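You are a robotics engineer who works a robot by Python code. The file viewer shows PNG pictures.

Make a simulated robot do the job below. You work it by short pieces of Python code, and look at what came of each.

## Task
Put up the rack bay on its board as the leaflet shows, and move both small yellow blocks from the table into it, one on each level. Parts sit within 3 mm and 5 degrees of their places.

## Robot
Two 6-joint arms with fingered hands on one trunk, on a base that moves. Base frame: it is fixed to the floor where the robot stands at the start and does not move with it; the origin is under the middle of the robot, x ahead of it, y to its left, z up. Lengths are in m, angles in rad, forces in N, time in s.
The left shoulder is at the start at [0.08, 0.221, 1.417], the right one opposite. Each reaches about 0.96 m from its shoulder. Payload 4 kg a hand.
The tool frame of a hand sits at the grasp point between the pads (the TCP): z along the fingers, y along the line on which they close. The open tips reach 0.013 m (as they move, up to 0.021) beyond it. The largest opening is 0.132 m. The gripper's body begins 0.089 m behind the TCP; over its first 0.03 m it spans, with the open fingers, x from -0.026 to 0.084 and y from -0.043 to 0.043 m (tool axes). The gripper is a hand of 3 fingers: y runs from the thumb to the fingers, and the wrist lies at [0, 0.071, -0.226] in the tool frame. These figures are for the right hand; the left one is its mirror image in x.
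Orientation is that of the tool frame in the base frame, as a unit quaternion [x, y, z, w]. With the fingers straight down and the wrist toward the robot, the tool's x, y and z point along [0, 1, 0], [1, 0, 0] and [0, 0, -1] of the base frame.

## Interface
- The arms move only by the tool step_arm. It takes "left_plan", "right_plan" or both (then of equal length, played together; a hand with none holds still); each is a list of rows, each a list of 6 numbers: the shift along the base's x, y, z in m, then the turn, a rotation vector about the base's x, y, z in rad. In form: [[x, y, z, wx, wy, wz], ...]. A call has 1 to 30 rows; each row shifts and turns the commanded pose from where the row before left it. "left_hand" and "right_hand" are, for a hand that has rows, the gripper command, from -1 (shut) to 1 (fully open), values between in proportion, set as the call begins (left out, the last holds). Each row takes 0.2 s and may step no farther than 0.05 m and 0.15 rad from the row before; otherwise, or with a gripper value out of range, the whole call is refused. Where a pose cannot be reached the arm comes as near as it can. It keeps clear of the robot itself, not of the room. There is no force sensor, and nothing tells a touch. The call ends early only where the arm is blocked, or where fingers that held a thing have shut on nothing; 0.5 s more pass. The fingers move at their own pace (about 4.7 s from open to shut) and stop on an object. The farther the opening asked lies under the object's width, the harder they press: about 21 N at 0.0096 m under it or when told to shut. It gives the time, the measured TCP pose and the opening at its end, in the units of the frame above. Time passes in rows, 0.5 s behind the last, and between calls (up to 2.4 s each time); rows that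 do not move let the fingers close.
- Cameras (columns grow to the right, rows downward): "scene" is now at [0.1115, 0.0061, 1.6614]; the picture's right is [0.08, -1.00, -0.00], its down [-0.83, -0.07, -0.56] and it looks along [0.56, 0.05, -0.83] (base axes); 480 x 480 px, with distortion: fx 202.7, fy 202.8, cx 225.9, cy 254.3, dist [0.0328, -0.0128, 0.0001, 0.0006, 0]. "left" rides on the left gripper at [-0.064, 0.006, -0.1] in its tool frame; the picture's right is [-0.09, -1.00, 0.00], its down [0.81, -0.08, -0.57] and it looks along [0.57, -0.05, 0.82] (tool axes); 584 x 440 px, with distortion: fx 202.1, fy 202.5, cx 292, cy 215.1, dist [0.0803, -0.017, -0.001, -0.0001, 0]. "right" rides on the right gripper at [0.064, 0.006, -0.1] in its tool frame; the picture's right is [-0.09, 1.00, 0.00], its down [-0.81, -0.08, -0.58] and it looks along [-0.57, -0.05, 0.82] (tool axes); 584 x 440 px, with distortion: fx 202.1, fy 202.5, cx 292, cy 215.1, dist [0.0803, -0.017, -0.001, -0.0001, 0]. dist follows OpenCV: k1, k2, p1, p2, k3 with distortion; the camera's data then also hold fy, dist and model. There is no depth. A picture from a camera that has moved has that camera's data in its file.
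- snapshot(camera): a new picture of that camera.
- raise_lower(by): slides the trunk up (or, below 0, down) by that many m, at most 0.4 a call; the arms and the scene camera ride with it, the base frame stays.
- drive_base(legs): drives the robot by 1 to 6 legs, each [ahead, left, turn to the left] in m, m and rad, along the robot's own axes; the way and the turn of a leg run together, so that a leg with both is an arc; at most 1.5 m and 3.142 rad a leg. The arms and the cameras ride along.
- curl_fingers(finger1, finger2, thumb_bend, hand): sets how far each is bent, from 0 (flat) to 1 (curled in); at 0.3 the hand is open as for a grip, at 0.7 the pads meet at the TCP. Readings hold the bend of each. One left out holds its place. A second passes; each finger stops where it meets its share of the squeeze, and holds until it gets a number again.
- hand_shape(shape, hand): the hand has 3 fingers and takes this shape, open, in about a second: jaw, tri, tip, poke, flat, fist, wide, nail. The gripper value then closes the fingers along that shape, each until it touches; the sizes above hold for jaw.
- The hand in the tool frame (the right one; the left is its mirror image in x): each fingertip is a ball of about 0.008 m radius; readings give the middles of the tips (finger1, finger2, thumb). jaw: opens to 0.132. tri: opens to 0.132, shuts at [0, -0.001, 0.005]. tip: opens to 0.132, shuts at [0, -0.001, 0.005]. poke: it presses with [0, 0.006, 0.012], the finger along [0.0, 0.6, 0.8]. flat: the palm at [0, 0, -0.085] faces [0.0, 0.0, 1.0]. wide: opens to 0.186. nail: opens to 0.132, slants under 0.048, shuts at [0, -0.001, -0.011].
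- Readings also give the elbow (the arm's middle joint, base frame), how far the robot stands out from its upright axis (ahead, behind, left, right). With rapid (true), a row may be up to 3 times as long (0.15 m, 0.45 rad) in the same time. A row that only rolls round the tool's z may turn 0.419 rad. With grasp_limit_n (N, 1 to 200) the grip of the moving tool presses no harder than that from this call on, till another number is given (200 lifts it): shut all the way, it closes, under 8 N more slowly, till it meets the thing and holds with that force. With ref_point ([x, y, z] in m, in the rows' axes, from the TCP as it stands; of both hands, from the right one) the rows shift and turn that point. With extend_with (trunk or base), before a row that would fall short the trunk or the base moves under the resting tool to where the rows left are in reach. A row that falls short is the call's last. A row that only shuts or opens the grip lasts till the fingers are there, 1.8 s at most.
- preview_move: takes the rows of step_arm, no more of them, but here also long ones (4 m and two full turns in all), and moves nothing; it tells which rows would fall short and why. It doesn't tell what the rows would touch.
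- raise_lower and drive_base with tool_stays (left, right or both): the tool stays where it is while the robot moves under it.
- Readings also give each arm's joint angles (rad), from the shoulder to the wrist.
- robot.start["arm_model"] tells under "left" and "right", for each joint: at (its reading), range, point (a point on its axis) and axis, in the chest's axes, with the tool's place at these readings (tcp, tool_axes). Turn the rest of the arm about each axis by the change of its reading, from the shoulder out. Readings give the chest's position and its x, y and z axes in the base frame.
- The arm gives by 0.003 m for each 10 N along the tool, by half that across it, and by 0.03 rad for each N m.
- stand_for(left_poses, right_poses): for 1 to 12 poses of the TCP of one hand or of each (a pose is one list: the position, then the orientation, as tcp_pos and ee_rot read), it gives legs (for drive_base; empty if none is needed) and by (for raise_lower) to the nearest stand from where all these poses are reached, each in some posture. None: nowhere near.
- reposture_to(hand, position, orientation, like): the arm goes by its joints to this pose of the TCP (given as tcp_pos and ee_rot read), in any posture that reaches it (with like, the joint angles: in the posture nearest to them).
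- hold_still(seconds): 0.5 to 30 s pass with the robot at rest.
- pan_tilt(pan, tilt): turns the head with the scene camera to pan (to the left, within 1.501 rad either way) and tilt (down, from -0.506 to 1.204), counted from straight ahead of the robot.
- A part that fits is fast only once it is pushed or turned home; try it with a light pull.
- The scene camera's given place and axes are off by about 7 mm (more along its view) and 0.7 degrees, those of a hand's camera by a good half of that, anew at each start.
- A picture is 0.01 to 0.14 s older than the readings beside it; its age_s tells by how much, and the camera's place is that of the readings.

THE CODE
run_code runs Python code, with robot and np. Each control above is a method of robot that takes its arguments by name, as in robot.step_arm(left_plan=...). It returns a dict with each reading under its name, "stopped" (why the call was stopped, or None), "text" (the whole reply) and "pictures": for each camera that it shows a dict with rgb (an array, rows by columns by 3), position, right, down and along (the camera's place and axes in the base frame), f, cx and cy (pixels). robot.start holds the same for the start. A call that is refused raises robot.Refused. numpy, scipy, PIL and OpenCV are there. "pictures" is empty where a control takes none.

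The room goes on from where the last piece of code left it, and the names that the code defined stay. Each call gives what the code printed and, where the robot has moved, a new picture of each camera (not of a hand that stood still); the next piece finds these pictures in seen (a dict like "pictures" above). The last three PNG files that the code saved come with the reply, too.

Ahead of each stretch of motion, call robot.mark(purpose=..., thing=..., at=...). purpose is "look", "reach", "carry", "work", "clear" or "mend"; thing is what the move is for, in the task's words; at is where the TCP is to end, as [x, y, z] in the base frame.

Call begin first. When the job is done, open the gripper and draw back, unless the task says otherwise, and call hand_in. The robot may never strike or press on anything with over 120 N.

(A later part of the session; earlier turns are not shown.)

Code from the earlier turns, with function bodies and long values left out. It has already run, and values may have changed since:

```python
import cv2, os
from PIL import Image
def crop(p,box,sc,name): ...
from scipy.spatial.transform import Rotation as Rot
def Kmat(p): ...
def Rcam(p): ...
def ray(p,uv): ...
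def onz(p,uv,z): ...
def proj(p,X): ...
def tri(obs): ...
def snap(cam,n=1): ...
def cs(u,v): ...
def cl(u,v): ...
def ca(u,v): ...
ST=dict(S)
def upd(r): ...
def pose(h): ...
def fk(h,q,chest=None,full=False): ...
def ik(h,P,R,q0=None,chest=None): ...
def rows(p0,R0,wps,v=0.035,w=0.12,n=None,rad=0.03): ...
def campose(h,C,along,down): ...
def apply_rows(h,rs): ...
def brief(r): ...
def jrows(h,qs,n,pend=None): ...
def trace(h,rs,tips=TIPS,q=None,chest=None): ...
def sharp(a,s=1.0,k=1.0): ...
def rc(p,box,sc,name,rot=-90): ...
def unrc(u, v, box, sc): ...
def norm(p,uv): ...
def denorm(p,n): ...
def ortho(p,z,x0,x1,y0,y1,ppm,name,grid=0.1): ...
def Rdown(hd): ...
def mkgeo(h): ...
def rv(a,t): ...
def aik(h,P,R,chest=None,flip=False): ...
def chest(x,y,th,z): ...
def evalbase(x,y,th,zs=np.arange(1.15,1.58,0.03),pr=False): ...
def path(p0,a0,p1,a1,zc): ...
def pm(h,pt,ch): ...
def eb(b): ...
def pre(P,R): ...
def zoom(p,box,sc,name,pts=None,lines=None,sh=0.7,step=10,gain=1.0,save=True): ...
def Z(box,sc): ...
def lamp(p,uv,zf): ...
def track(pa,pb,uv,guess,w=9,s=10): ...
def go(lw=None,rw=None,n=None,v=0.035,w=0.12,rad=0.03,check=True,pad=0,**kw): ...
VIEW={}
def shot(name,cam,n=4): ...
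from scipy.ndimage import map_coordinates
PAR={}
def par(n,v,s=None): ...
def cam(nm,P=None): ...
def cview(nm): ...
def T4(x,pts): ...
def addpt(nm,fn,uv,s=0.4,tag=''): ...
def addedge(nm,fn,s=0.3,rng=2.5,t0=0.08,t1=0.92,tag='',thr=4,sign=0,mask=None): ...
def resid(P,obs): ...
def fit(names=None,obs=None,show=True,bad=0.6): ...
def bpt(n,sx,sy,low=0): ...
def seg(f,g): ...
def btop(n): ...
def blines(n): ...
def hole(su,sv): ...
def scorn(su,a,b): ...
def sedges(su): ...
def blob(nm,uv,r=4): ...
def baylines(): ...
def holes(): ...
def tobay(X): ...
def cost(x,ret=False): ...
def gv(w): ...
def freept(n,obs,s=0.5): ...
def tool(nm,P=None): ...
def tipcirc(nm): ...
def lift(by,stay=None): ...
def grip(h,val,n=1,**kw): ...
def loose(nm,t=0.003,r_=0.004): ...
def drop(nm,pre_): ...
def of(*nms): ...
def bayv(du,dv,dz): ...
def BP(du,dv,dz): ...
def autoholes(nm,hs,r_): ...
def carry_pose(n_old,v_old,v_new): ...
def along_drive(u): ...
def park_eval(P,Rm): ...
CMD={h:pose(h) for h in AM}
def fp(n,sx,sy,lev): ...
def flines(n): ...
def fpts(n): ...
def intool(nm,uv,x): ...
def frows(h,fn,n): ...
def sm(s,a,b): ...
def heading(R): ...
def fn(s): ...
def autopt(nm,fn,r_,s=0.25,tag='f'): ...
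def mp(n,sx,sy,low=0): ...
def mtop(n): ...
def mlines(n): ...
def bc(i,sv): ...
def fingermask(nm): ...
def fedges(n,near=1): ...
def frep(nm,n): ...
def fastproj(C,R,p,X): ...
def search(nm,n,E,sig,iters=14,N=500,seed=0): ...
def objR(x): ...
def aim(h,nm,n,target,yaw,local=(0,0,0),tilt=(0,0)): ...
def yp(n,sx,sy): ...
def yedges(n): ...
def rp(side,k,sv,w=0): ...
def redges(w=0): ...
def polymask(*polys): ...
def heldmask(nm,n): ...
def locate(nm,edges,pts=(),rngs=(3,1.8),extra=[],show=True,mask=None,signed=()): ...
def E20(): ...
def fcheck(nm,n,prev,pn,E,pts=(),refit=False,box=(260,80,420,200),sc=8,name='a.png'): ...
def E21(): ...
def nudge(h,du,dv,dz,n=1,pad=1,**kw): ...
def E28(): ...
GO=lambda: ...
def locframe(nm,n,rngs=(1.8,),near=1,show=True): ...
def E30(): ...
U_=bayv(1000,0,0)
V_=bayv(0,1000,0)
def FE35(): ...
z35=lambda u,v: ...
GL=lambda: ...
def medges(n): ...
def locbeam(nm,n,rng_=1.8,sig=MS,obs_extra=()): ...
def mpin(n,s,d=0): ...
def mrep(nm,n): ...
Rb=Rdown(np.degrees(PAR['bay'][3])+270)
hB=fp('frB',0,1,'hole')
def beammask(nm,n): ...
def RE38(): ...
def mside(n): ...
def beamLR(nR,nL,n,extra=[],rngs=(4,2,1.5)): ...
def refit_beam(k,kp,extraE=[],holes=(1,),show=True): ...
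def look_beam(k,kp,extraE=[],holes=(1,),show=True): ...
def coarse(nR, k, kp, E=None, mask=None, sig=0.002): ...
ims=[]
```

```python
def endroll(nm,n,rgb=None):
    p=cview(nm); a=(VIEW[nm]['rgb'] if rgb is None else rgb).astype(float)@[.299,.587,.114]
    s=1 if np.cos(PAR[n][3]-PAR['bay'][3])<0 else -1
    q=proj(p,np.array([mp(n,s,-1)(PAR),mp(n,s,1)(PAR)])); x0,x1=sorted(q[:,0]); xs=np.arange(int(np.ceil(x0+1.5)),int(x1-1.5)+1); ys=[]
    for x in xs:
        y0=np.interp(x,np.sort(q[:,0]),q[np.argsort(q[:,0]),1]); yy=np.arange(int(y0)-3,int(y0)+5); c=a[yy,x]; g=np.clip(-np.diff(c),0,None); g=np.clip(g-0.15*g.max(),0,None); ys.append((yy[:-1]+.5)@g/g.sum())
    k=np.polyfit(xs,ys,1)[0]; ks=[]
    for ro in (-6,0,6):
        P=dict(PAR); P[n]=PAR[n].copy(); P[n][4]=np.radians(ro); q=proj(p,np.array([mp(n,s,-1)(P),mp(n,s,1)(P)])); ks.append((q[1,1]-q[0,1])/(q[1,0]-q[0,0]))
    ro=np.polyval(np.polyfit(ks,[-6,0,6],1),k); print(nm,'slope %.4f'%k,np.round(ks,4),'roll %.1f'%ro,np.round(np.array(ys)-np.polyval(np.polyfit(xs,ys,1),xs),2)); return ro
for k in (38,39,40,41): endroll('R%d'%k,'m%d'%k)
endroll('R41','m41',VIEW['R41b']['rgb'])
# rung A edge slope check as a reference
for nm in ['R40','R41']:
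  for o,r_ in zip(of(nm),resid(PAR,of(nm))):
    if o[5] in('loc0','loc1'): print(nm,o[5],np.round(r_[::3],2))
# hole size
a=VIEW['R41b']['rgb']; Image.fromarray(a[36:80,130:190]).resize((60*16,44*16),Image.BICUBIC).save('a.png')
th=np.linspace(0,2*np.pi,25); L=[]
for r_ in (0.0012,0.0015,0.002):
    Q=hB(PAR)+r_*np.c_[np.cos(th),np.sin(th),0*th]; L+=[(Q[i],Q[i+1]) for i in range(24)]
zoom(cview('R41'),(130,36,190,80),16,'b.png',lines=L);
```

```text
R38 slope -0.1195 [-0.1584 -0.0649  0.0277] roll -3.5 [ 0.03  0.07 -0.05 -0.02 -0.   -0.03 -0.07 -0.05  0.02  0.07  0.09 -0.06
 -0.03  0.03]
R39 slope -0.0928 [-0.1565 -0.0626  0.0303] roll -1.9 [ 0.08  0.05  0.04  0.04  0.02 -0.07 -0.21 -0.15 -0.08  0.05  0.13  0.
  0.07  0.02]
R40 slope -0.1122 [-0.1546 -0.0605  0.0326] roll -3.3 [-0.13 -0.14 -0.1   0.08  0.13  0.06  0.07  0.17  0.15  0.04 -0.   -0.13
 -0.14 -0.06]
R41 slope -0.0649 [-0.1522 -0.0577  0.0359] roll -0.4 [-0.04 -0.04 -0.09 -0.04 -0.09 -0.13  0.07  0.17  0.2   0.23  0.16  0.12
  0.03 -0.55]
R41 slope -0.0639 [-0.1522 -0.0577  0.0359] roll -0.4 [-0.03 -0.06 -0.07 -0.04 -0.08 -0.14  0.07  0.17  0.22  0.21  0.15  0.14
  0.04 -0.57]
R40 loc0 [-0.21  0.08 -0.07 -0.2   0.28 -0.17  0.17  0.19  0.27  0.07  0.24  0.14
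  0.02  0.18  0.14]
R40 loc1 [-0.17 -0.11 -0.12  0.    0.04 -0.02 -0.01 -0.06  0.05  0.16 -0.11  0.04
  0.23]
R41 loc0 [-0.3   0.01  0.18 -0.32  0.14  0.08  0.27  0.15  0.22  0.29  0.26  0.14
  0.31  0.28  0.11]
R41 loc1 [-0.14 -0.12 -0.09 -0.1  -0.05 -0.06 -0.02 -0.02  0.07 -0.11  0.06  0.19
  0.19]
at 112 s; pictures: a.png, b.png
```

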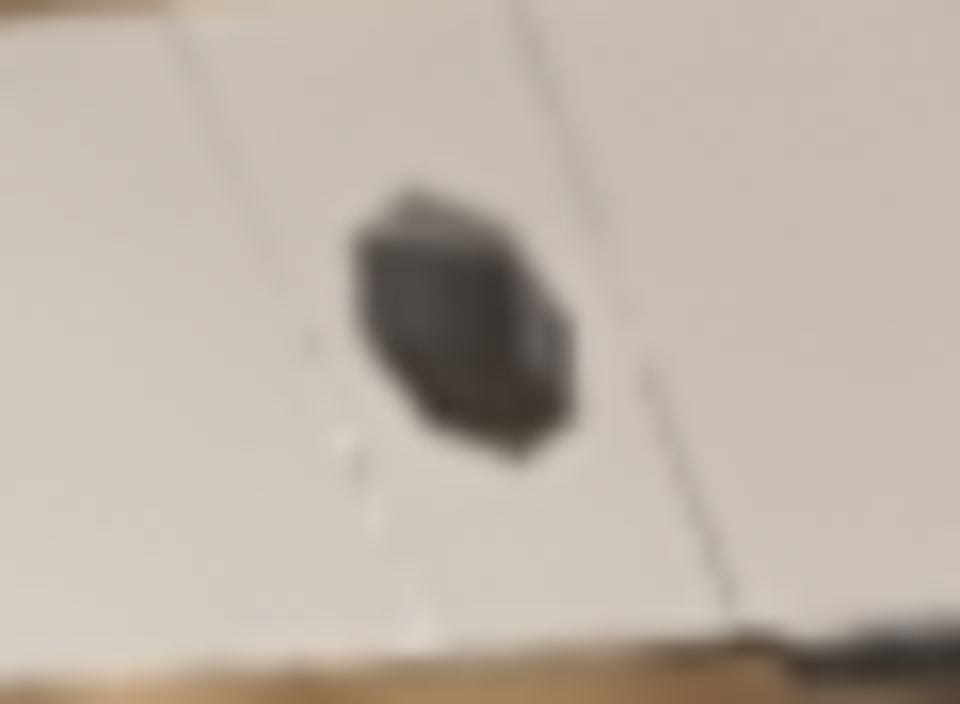

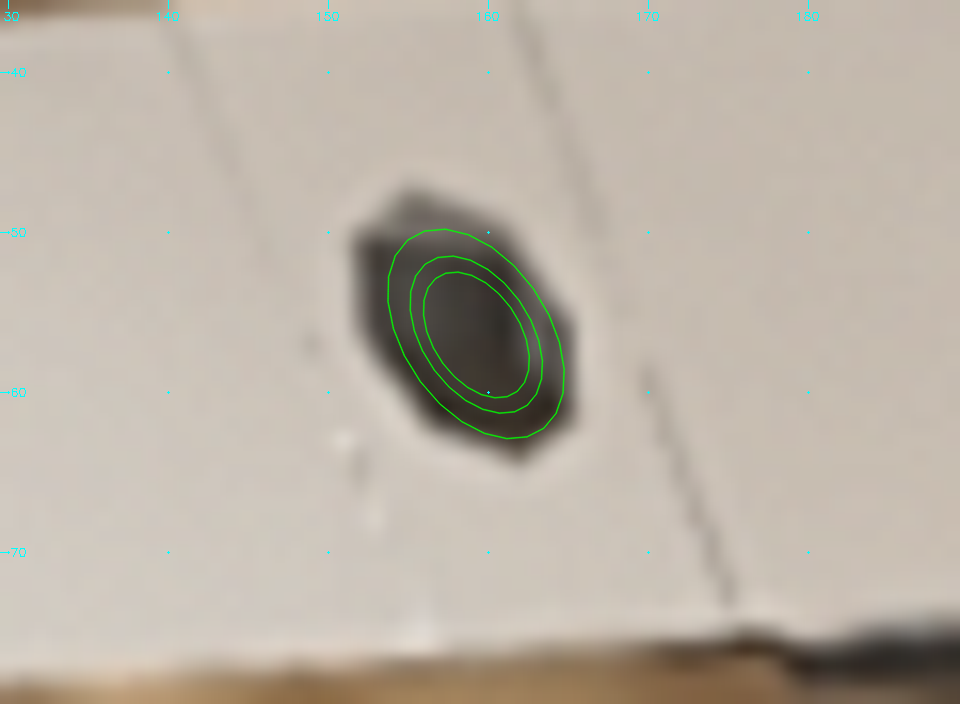

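```python
for k in (21,22,23,24,25,26,27,31,32,33,34):
    nm='L%d'%k; T,R=tool(nm); n='f%d'%k
    print(k,'tool',np.round(tobay(T),2),'frame',np.round(tobay(PAR[n][:3]),2),'in tool',np.round(R.T@(PAR[n][:3]-T)*1000,2),'pins',np.round(tobay([fp(n,0,s,'pin')(PAR) for s in (-1,1)]),2).tolist())
def prof(nm,x,y0,y1):
    a=VIEW[nm]['rgb'].astype(float)@[.299,.587,.114]; return np.round(a[y0:y1,x]).astype(int)
np.set_printoptions(linewidth=200)
Y=lambda nm:np.round(VIEW[nm]['rgb'].astype(float)@[.299,.587,.114]).astype(int)
print('L38 right pin'); print(Y('L38')[283:296,333:344])
print('L38 left pin'); print(Y('L38')[279:292,214:225])
print('L39 left hole'); print(Y('L39')[265:274,219:231])
print('L41 left pin'); print(Y('L41b')[265:277,219:231])
print('L39 right hole'); print(Y('L39')[271:279,332:344])
print('L41 right pin'); print(Y('L41b')[271:282,332:344])
```

```text
21 tool [-67.77   0.44  83.36] frame [-67.12  -0.73  84.22] in tool [ 1.17 -0.62 -0.88] pins [[-67.44, -41.3, 12.5], [-67.26, 38.92, 11.99]]
22 tool [-67.92   1.99  80.97] frame [-67.26   0.82  81.83] in tool [ 1.18 -0.62 -0.88] pins [[-67.11, -39.36, 9.89], [-67.51, 40.86, 9.82]]
23 tool [-69.08   0.47  76.32] frame [-68.85   0.2   77.35] in tool [ 0.26 -0.18 -1.04] pins [[-68.08, -39.89, 5.37], [-67.96, 40.33, 5.39]]
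24 tool [-68.68   1.42  70.63] frame [-67.93   0.29  71.9 ] in tool [ 1.13 -0.7  -1.31] pins [[-67.76, -40.29, 0.19], [-67.53, 39.93, -0.33]]
25 tool [-68.36   1.48  69.58] frame [-67.76   0.3   71.81] in tool [ 1.17 -0.51 -2.26] pins [[-67.66, -40.41, 0.18], [-67.61, 39.81, -0.49]]
26 tool [-68.71   1.36  71.21] frame [-67.84   0.31  71.92] in tool [ 1.05 -0.83 -0.75] pins [[-67.75, -40.31, 0.23], [-67.59, 39.91, -0.33]]
27 tool [-68.73   1.42  71.39] frame [-67.78   0.27  71.88] in tool [ 1.16 -0.92 -0.52] pins [[-67.61, -40.36, 0.2], [-67.51, 39.86, -0.39]]
31 tool [67.35  0.07 79.35] frame [67.71 -0.19 82.31] in tool [ 0.23 -0.22 -2.97] pins [[67.8, -40.19, 10.27], [68.1, 40.03, 10.4]]
32 tool [68.07  0.76 72.67] frame [68.34  0.13 75.84] in tool [ 0.6  -0.1  -3.19] pins [[67.92, -39.73, 3.72], [68.19, 40.49, 4.01]]
33 tool [68.45  1.13 68.08] frame [68.7   0.32 72.67] in tool [ 0.75 -0.02 -4.6 ] pins [[67.69, -39.91, 0.77], [68.08, 40.31, 0.63]]
34 tool [67.4   0.4  70.25] frame [68.17  0.01 72.78] in tool [ 0.37 -0.64 -2.57] pins [[67.68, -39.9, 0.7], [68.09, 40.32, 0.92]]
L38 right pin
[[54 53 53 52 52 52 41 31 30 30 29]
 [54 54 53 53 53 52 44 32 30 29 29]
 [54 53 53 52 53 53 47 34 31 31 31]
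 [53 51 51 50 47 48 47 41 44 44 45]
 [51 49 49 43 28 25 29 43 57 58 59]
 [47 46 46 40 20 12 13 33 60 63 64]
 [44 43 43 36 17 10 11 33 66 71 71]
 [41 41 40 34 16  9 11 33 66 71 70]
 [39 38 37 31 14  8  9 31 66 71 71]
 [43 43 42 38 25 24 22 35 69 74 70]
 [59 61 62 59 54 60 55 52 77 71 59]
 [56 58 60 59 57 61 65 65 73 73 61]
 [49 55 60 58 58 60 63 61 69 69 63]]
L38 left pin
[[17 12 12 12 12 12 10 20 60 94 94]
 [15 12 12 12 12 12  9 26 70 93 92]
 [14 12 12 12 11 11  9 31 77 91 89]
 [14 11 12 11 12 14 15 35 72 86 86]
 [14 12 11 12 17 24 21 23 44 75 83]
 [12 12 11 13 22 25 19 13 31 70 78]
 [12 12 11 14 28 24 17 13 31 69 74]
 [11 11 11 14 29 23 16 14 32 65 68]
 [10 10 11 16 27 20 12 14 36 62 64]
 [14 29 35 43 42 37 30 32 52 67 66]
 [29 70 77 84 83 81 73 70 85 93 85]
 [38 86 89 88 87 86 83 80 82 82 80]
 [48 87 85 74 67 75 80 79 78 78 72]]
L39 left hole
[[179 180 179 169 145 100  67  54  54  54  53  52]
 [177 176 177 177 176 162 119  75  54  51  51  50]
 [178 176 175 174 175 173 161 129  92  63  49  48]
 [173 178 176 173 167 162 160 153 137 108  70  48]
 [119 160 170 165 146 126 122 136 148 142 114  74]
 [ 43  77 120 157 164 158 152 148 148 150 143 115]
 [  7  15  45  81 120 144 142 138 134 135 137 130]
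 [ 11   7   6  19  53  85  88  86  87  88  91  90]
 [ 11  10  10  17  25  38  41  52  59  61  62  65]]
L41 left pin
[[185 185 183 176 156 122  87  68  65  66  65  64]
 [183 182 179 177 174 164 138  97  71  64  63  62]
 [184 181 177 174 172 171 166 146 111  79  65  60]
 [172 179 178 174 167 164 162 153 147 119  88  65]
 [103 154 171 159 108  82  78  96 143 145 129  99]
 [ 31  68 101 133  68  19  13  57 130 148 145 136]
 [  7   9  33  65  34  11   7  51 117 126 124 126]
 [  8   7  10  24  19  12   7  33  74  75  74  76]
 [ 27  34  33  39  37  32  27  37  58  59  57  57]
 [ 66  84  82  83  82  76  69  70  74  72  70  69]
 [ 73  87  89  87  87  85  83  83  84  84  82  81]
 [ 77  81  69  58  66  79  83  84  85  79  69  72]]
L39 right hole
[[ 87  70  59  58  60  59  63  79  98 113 129 134]
 [ 87  71  62  60  61  57  61  70  86 103 122 129]
 [ 89  75  65  61  57  51  54  63  81  99 119 130]
 [ 89  76  67  59  49  41  41  54  81  98 112 125]
 [ 85  70  65  60  53  47  45  55  77  88  90  87]
 [ 65  61  61  59  55  51  52  52  51  45  42  37]
 [ 35  33  33  31  33  31  31  27  25  23  23  24]
 [ 31  29  26  24  24  21  15  13  19  25  25  25]]
L41 right pin
[[ 68  65  63  63  64  64  72  94 114 130 140 143]
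 [ 68  66  64  63  70  74  83  88 113 129 137 141]
 [ 70  69  64  55  54  53  55  73 112 130 137 140]
 [ 67  61  55  48  42  35  32  48  85 119 132 129]
 [ 46  44  43  43  40  23  10  15  43  83  93  76]
 [ 31  35  37  40  38  22   7   7  18  38  42  32]
 [ 21  21  22  23  22  14   7  10  16  25  26  25]
 [ 24  24  23  22  21  14   9  12  18  26  28  27]
 [ 44  42  41  39  38  33  29  29  32  36  38  35]
 [ 53  51  51  52  54  52  52  53  55  57  58  56]
 [ 51  43  44  49  54  53  52  53  54  57  61  60]]
at 112 s; pictures: none, as the robot has not moved
```

```python
import matplotlib
matplotlib.use('Agg')
import matplotlib.pyplot as plt
def relocL(nm):
    loose(nm); locate(nm,FE35()+btop('blkA'),rngs=(2,1.5),show=False)
fig,ax=plt.subplots(2,1,figsize=(11,10))
for k in (38,39,40,41):
    nm='L%d'%k; n='m%d'%k; p=cview(nm); a=(VIEW[nm]['rgb']/255.)@[.299,.587,.114]
    zz=np.linspace(-13,4,86)
    for j,xs in enumerate(([44,36,45,43,35,37],[28,20,27,29,19,21])):
        pr=np.mean([map_coordinates(a,proj(p,T4(PAR[n],np.c_[0*zz+x,0*zz-6.4,zz]/1000))[:,::-1].T,order=3) for x in xs],0)
        ax[j].plot(zz,pr,label=nm)
for a_ in ax: a_.legend(); a_.grid(); a_.set_xticks(range(-13,5))
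plt.tight_layout(); plt.savefig('a.png')
```

```text
Traceback (most recent call last):
  File "code87", line 1, in <module>
    import matplotlib
ModuleNotFoundError: No module named 'matplotlib'
at 112 s; pictures: none, as the robot has not moved
```

```python
im=np.full((900,1100,3),255,np.uint8); cols=[(255,0,0),(0,160,0),(0,0,255),(0,0,0)]
for z_ in range(-13,5):
    x=int((z_+13.5)*60); cv2.line(im,(x,0),(x,900),(220,220,220)); cv2.putText(im,str(z_),(x-10,15),0,.5,(0,0,0))
for k,c_ in zip((38,39,40,41),cols):
    nm='L%d'%k; n='m%d'%k; p=cview(nm); a=(VIEW[nm]['rgb']/255.)@[.299,.587,.114]
    zz=np.linspace(-13,4,86)
    for j,xs in enumerate(([44,45,43,52],[28,20,27,29,19,21])):
        pr=np.mean([map_coordinates(a,proj(p,T4(PAR[n],np.c_[0*zz+x,0*zz-6.4,zz]/1000))[:,::-1].T,order=3) for x in xs],0)
        cv2.polylines(im,[np.int32(np.c_[(zz+13.5)*60,440+450*j-pr*1000])],False,c_,2,cv2.LINE_AA)
Image.fromarray(im).save('a.png')
zoom(cview('L41'),(455,195,584,255),9,'b.png',gain=1.3);
```

```text
at 112 s; pictures: a.png, b.png
```

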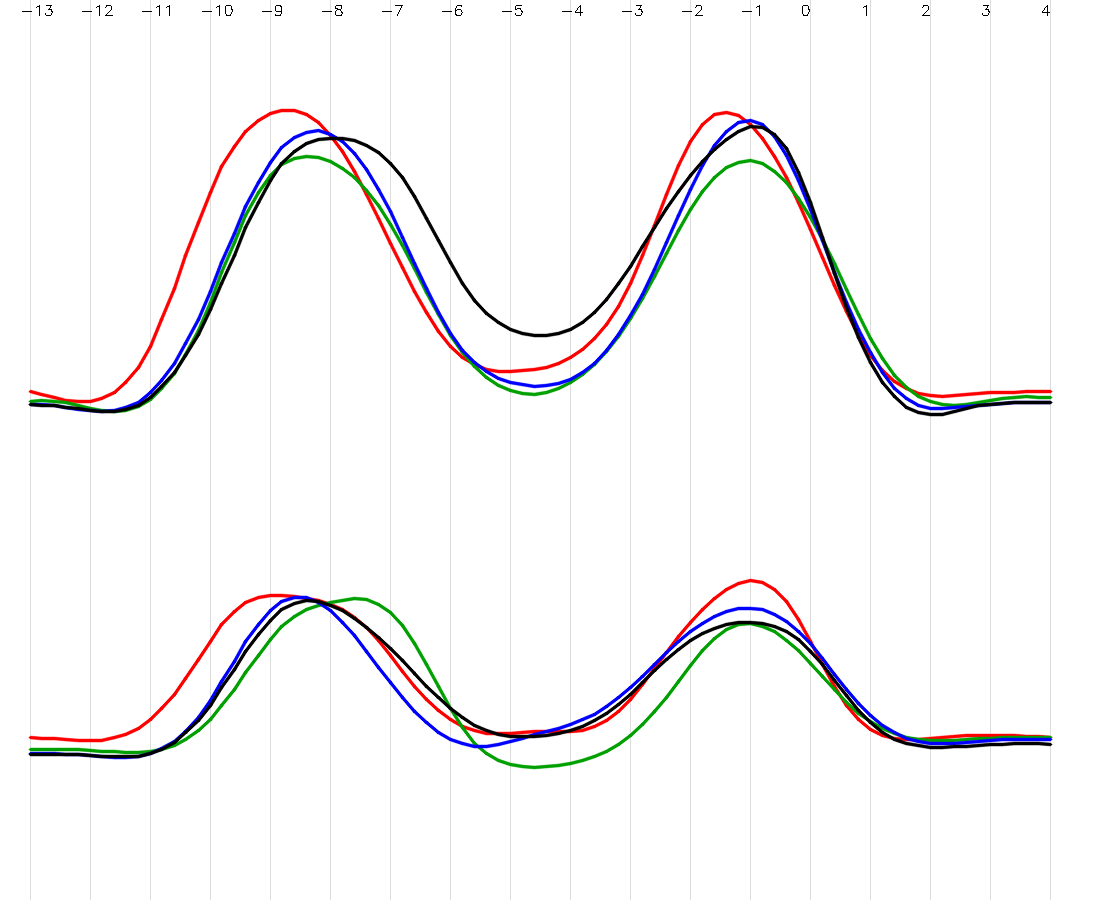

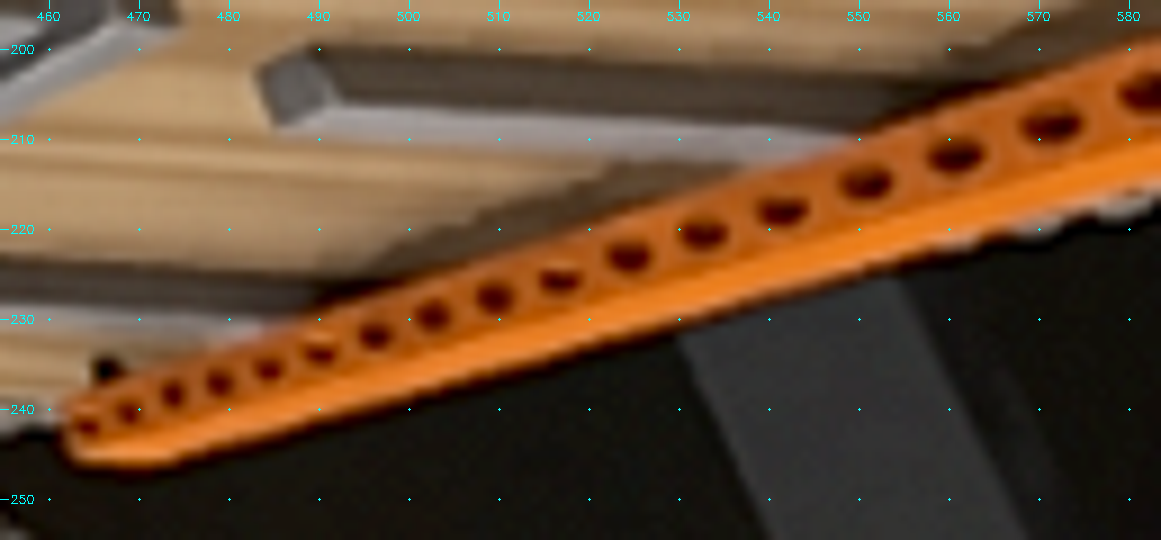

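```python
robot.mark(purpose='mend',thing='orange beam (first)',at=BP(0,-24,87).tolist())
Rb2=Rot.from_rotvec([0,0,np.radians(-0.23)])*Rot.from_rotvec(np.radians(-4.8)*np.array(U_))*Rb
go(rw=[(BP(1.5,-24.5,87.5),Rb),(BP(1.4,-24.75,89.5),Rb2)],n=4,pad=1,rad=0.001)
look_beam(42,41)
def sideprof(ks,name='c.png'):
    im=np.full((900,1100,3),255,np.uint8); cols=[(255,0,0),(0,160,0),(0,0,255),(0,0,0),(255,0,255)]
    for z_ in range(-13,5):
        x=int((z_+13.5)*60); cv2.line(im,(x,0),(x,900),(220,220,220)); cv2.putText(im,str(z_),(x-10,15),0,.5,(0,0,0))
    for k,c_ in zip(ks,cols):
        nm='L%d'%k; n='m%d'%k; p=cview(nm); a=(VIEW[nm]['rgb']/255.)@[.299,.587,.114]
        zz=np.linspace(-13,4,86)
        for j,xs in enumerate((np.arange(33,50),np.arange(14,30))):
            pr=np.mean([map_coordinates(a,proj(p,T4(PAR[n],np.c_[0*zz+x,0*zz-6.4,zz]/1000))[:,::-1].T,order=3) for x in xs],0)
            cv2.polylines(im,[np.int32(np.c_[(zz+13.5)*60,440+450*j-pr*1000])],False,c_,2,cv2.LINE_AA)
    Image.fromarray(im).save(name)
sideprof((38,39,41,42)); endroll('R42','m42')
```

```text
t 113.4 stopped: None
left [0.6802, 0.1635, 0.8223] [-0.421, 0.864, -0.123, -0.246] w 0.1303 q [0.34, 0.159, 0.0, 1.107, 0.841, -1.527, 1.967]
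right [0.5937, 0.0523, 0.8601] [0.943, -0.329, -0.015, 0.04] w 0.0104 q [-1.038, 0.002, 0.0, 1.527, -0.248, -0.96, -2.7]
chest [0.3201, -0.1484, 1.5177] base [0.3157, -0.1493, 0.224]
coarse [ 1.7731  1.5109 -1.151 ] 5.153969574796083
v_R42 [ 1.5  1.9 -1.3 -3.6 -0.2  0. ] +- [0.1 0.2 0.1 1.5 0.9 0.9]
cost 106.1 bad: [('R42', 'loc2', 0.7), ('R42', 'loc4', 0.8), ('R42', 'loc5', 0.7), ('R42', 'loc6', 0.7), ('R42', 'loc11', 0.6)]
m42 [ 593.9   54.3  861.1 2473.2   -2.3   12.7] +- [0.1 0.  0.1 0.9 4.9 1.5]
cost 123.5 bad: [('R42', 'fr2', 0.7), ('R42', 'fr3', 1.2), ('L42', 'fr0', 0.7), ('L42', 'fr4', 1.0)]
m42 rel bay [ -0.8114 -23.2988  91.6714] yaw 179.75 roll,pitch [-0.129   0.7273] in tool [-0.1899  0.345  -3.2776]
pin roots [[ 67.3043 -23.5793  82.9372]
 [-68.6834 -22.9762  81.211 ]] tool [ -0.614  -23.2504  88.3765] cmd [  1.4  -24.75  89.5 ]
R42 slope -0.0883 [-0.2368 -0.1402 -0.0462] roll 3.3 [ 0.03  0.05 -0.   -0.1  -0.04  0.   -0.01 -0.02  0.06  0.11  0.03 -0.11 -0.05  0.04]
at 113 s; pictures: scene, right, a.png, b.png, c.png
```

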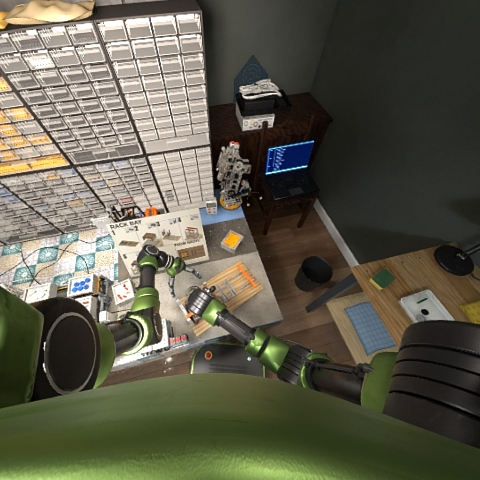

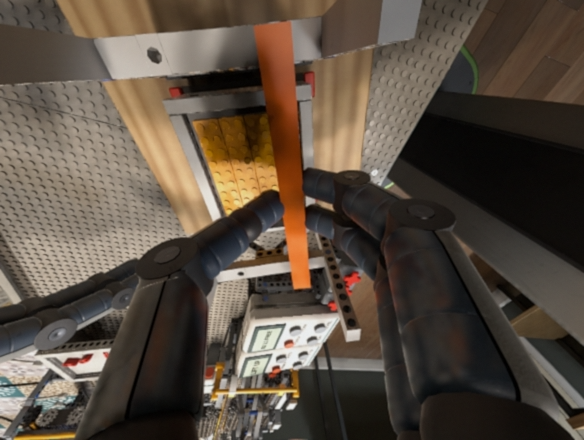

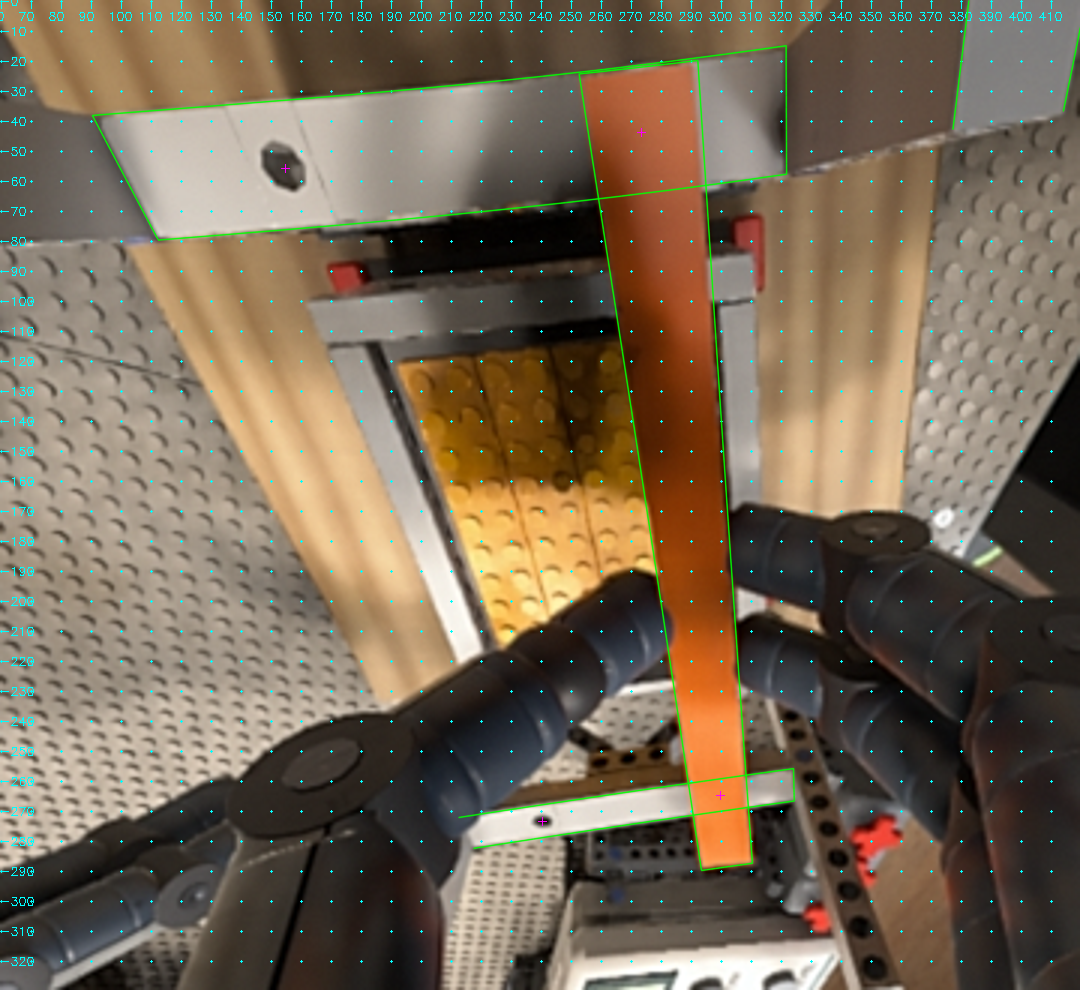

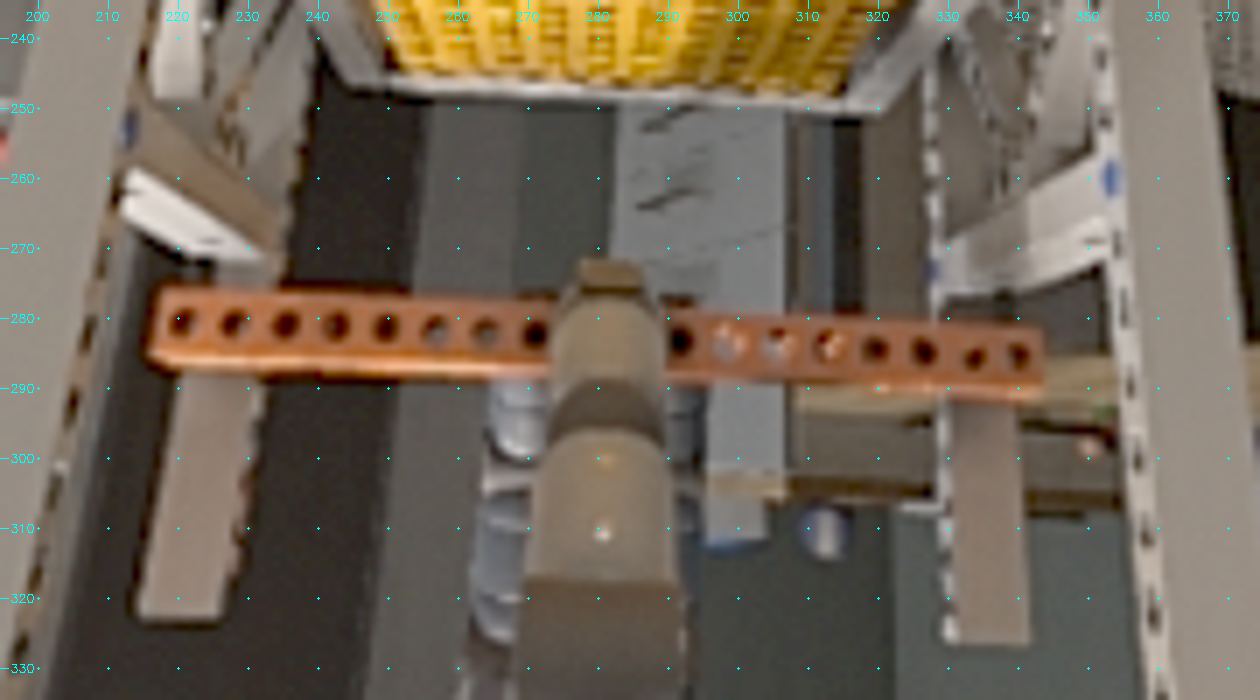

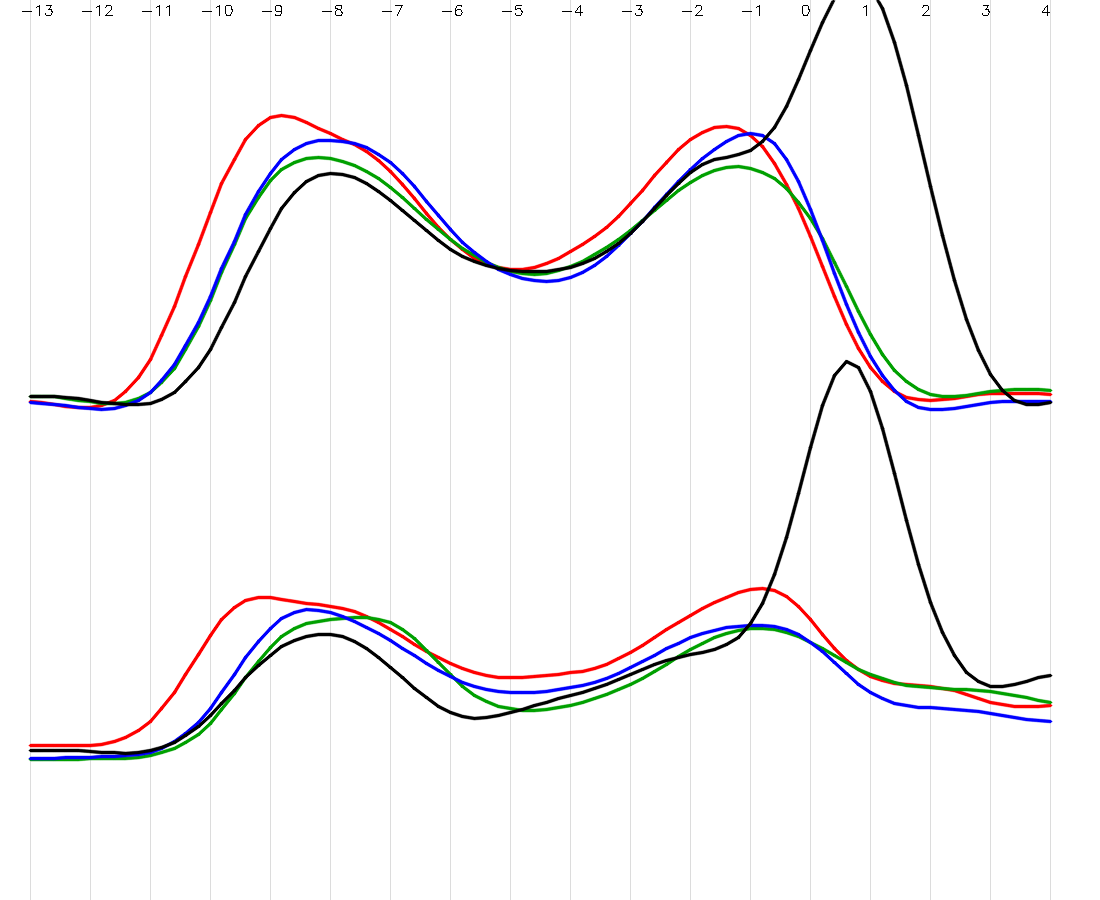

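```python
robot.mark(purpose='carry',thing='orange beam (first)',at=BP(0,-24,82).tolist())
nudge('right',0.2,0,-3.2,n=2,pad=1)
look_beam(43,42)
sideprof((39,42,43)); endroll('R43','m43')
for k in (38,39,40,41,42,43):
    T,R=tool('R%d'%k); rv_=(Rot.from_matrix(R)*Rb.inv()).as_rotvec(); print(k,np.degrees([rv_@U_,rv_@V_,rv_[2]]))
```

```text
t 114.4 stopped: None
left [0.6801, 0.1635, 0.8224] [-0.421, 0.864, -0.123, -0.246] w 0.1303 q [0.34, 0.159, 0.0, 1.107, 0.841, -1.527, 1.967]
right [0.5939, 0.0527, 0.8574] [0.943, -0.329, -0.015, 0.041] w 0.0103 q [-1.037, 0.003, 0.0, 1.515, -0.25, -0.953, -2.698]
chest [0.3199, -0.1486, 1.5177] base [0.3157, -0.1493, 0.224]
coarse [ 2.0794  1.331  -0.8997] 5.164291831474949
v_R43 [ 2.1  1.7 -0.9 -3.2  0.8  1.6] +- [0.1 0.2 0.1 1.4 0.9 0.8]
cost 107.7 bad: [('R43', 'loc2', 0.8), ('R43', 'loc4', 0.8), ('R43', 'loc5', 0.7)]
m43 [ 594.5   54.   857.5 2475.6   -2.8   -3.6] +- [0.  0.  0.1 0.9 4.9 1.4]
cost 63.7 bad: []
m43 rel bay [ -0.1377 -23.111   88.0772] yaw 179.89 roll,pitch [-0.1607 -0.2047] in tool [ 0.0282  0.1955 -2.566 ]
pin roots [[ 67.8275 -23.2194  78.2362]
 [-68.1714 -22.9485  78.7222]] tool [ -0.1626 -23.1488  85.504 ] cmd [  1.6  -24.75  86.3 ]
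R43 slope -0.1099 [-0.2387 -0.1423 -0.0486] roll 2.1 [-0.1  -0.04  0.06  0.05  0.07  0.08  0.   -0.1  -0.04  0.01  0.03  0.01 -0.03 -0.  ]
38 [-0.2561 -0.2725 -0.0436]
39 [-0.1083 -0.063   0.0644]
40 [-0.0193 -0.1034  0.0902]
41 [0.0908 0.0399 0.1667]
42 [-5.1387 -0.1035 -0.4647]
43 [-5.2033 -0.0603 -0.423 ]
at 114 s; pictures: scene, a.png, b.png, c.png
```

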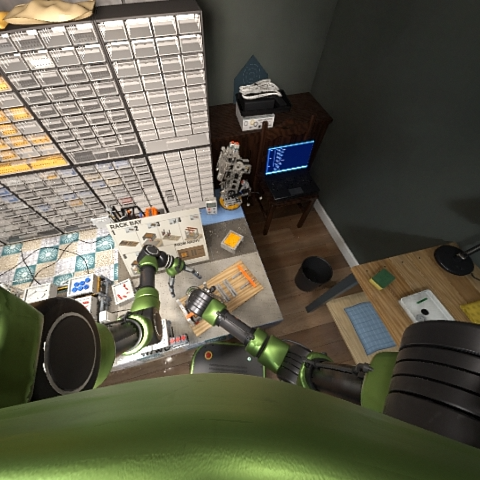

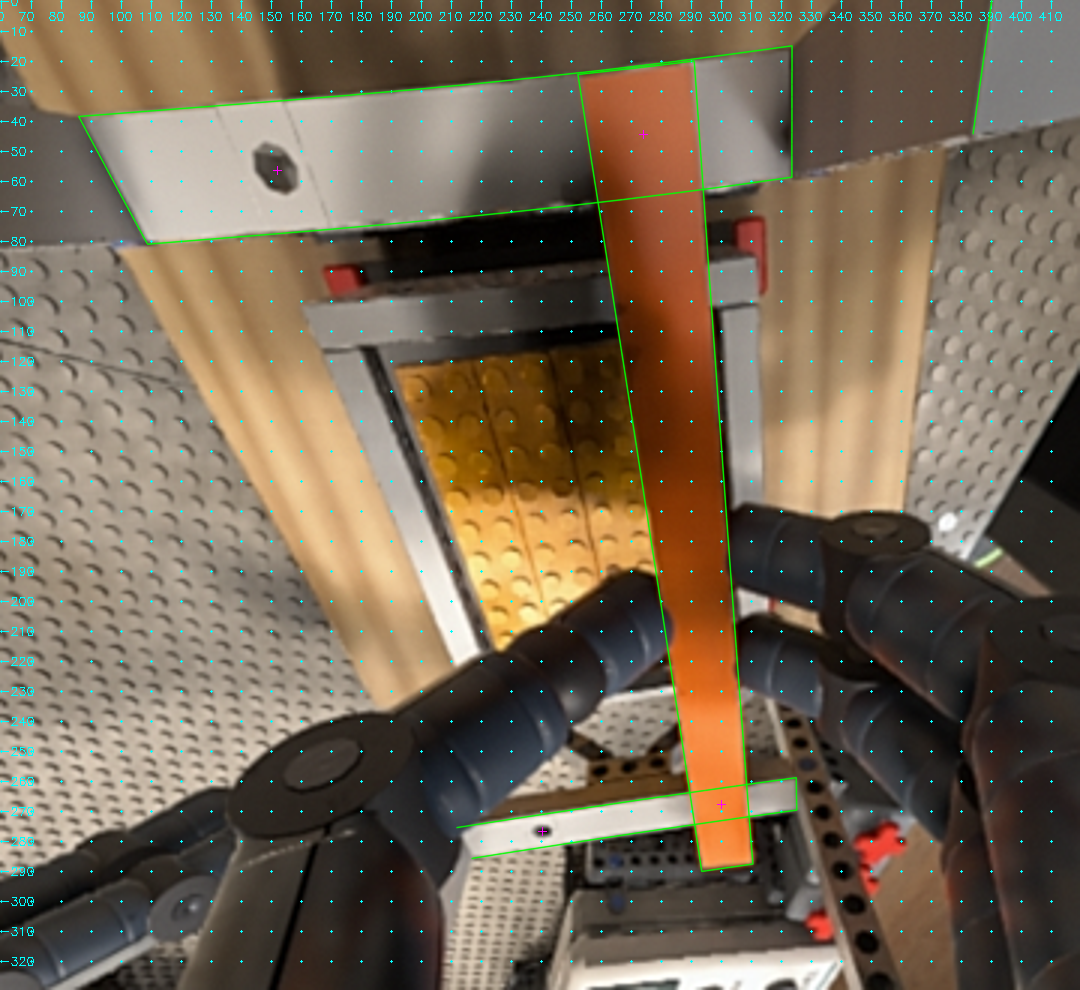

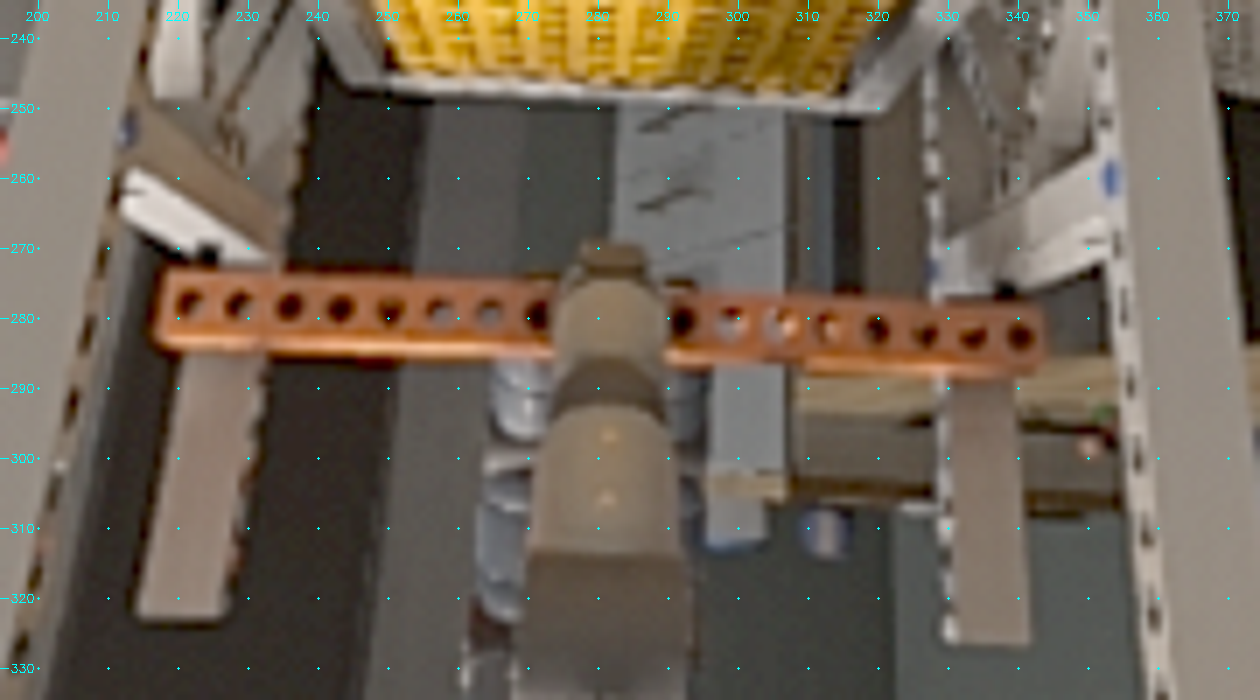

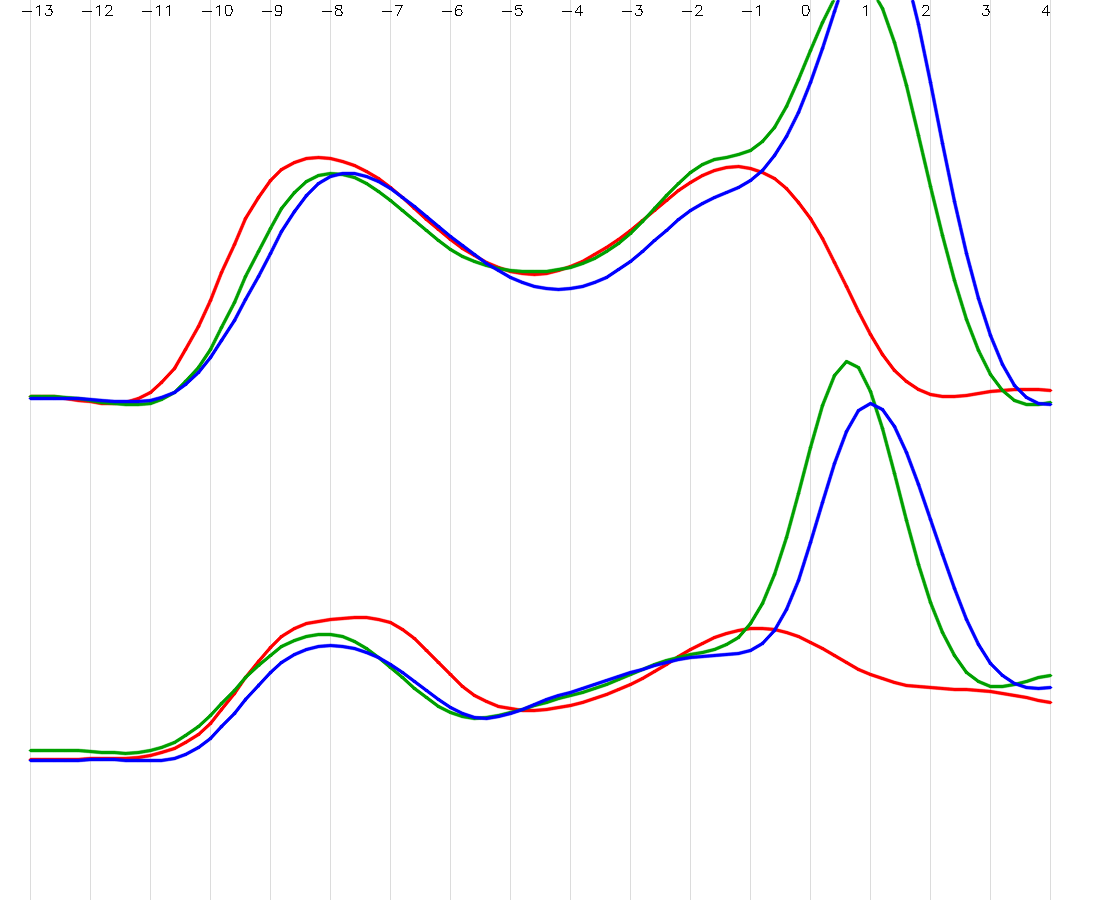

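```python
p0,R0=CMD['right']
go(rw=[(p0+bayv(0,-0.25,-0.5),R0),(p0+bayv(0,-0.2,-3.2),R0)],n=3,pad=1,rad=0.0002,check=False)
look_beam(44,43)
```

```text
t 115.4 stopped: None
left [0.6802, 0.1635, 0.8223] [-0.421, 0.864, -0.123, -0.246] w 0.1303 q [0.34, 0.159, 0.0, 1.107, 0.841, -1.527, 1.967]
right [0.5944, 0.0515, 0.8515] [0.943, -0.329, -0.015, 0.04] w 0.0103 q [-1.035, 0.0, 0.0, 1.506, -0.25, -0.939, -2.698]
chest [0.32, -0.1485, 1.5177] base [0.3157, -0.1493, 0.224]
coarse [ 1.8651  2.7277 -1.0334] 4.793723473416258
v_R44 [ 2.2  3.3 -0.7 -6.4  2.8  4.9] +- [0.1 0.2 0.1 1.4 0.9 0.7]
cost 120.6 bad: [('R44', 'loc4', 1.0), ('R44', 'loc5', 0.7), ('R44', 'loc14', 0.6)]
m44 [ 594.9   53.3  854.  2481.8   -2.3    7.1] +- [0.  0.  0.1 0.9 4.9 1.5]
cost 109.1 bad: [('L44', 'fr0', 1.1), ('L44', 'fr1', 1.1)]
m44 rel bay [  0.5311 -23.4173  84.5733] yaw 180.24 roll,pitch [-0.1292  0.4064] in tool [ 0.4161  0.1205 -3.0856]
pin roots [[ 68.5968 -23.1121  75.4578]
 [-67.3986 -23.6786  74.4932]] tool [  0.1196 -23.5881  81.4895] cmd [  1.6  -24.95  83.1 ]
at 115 s; pictures: scene, right, a.png, b.png, c.png
```

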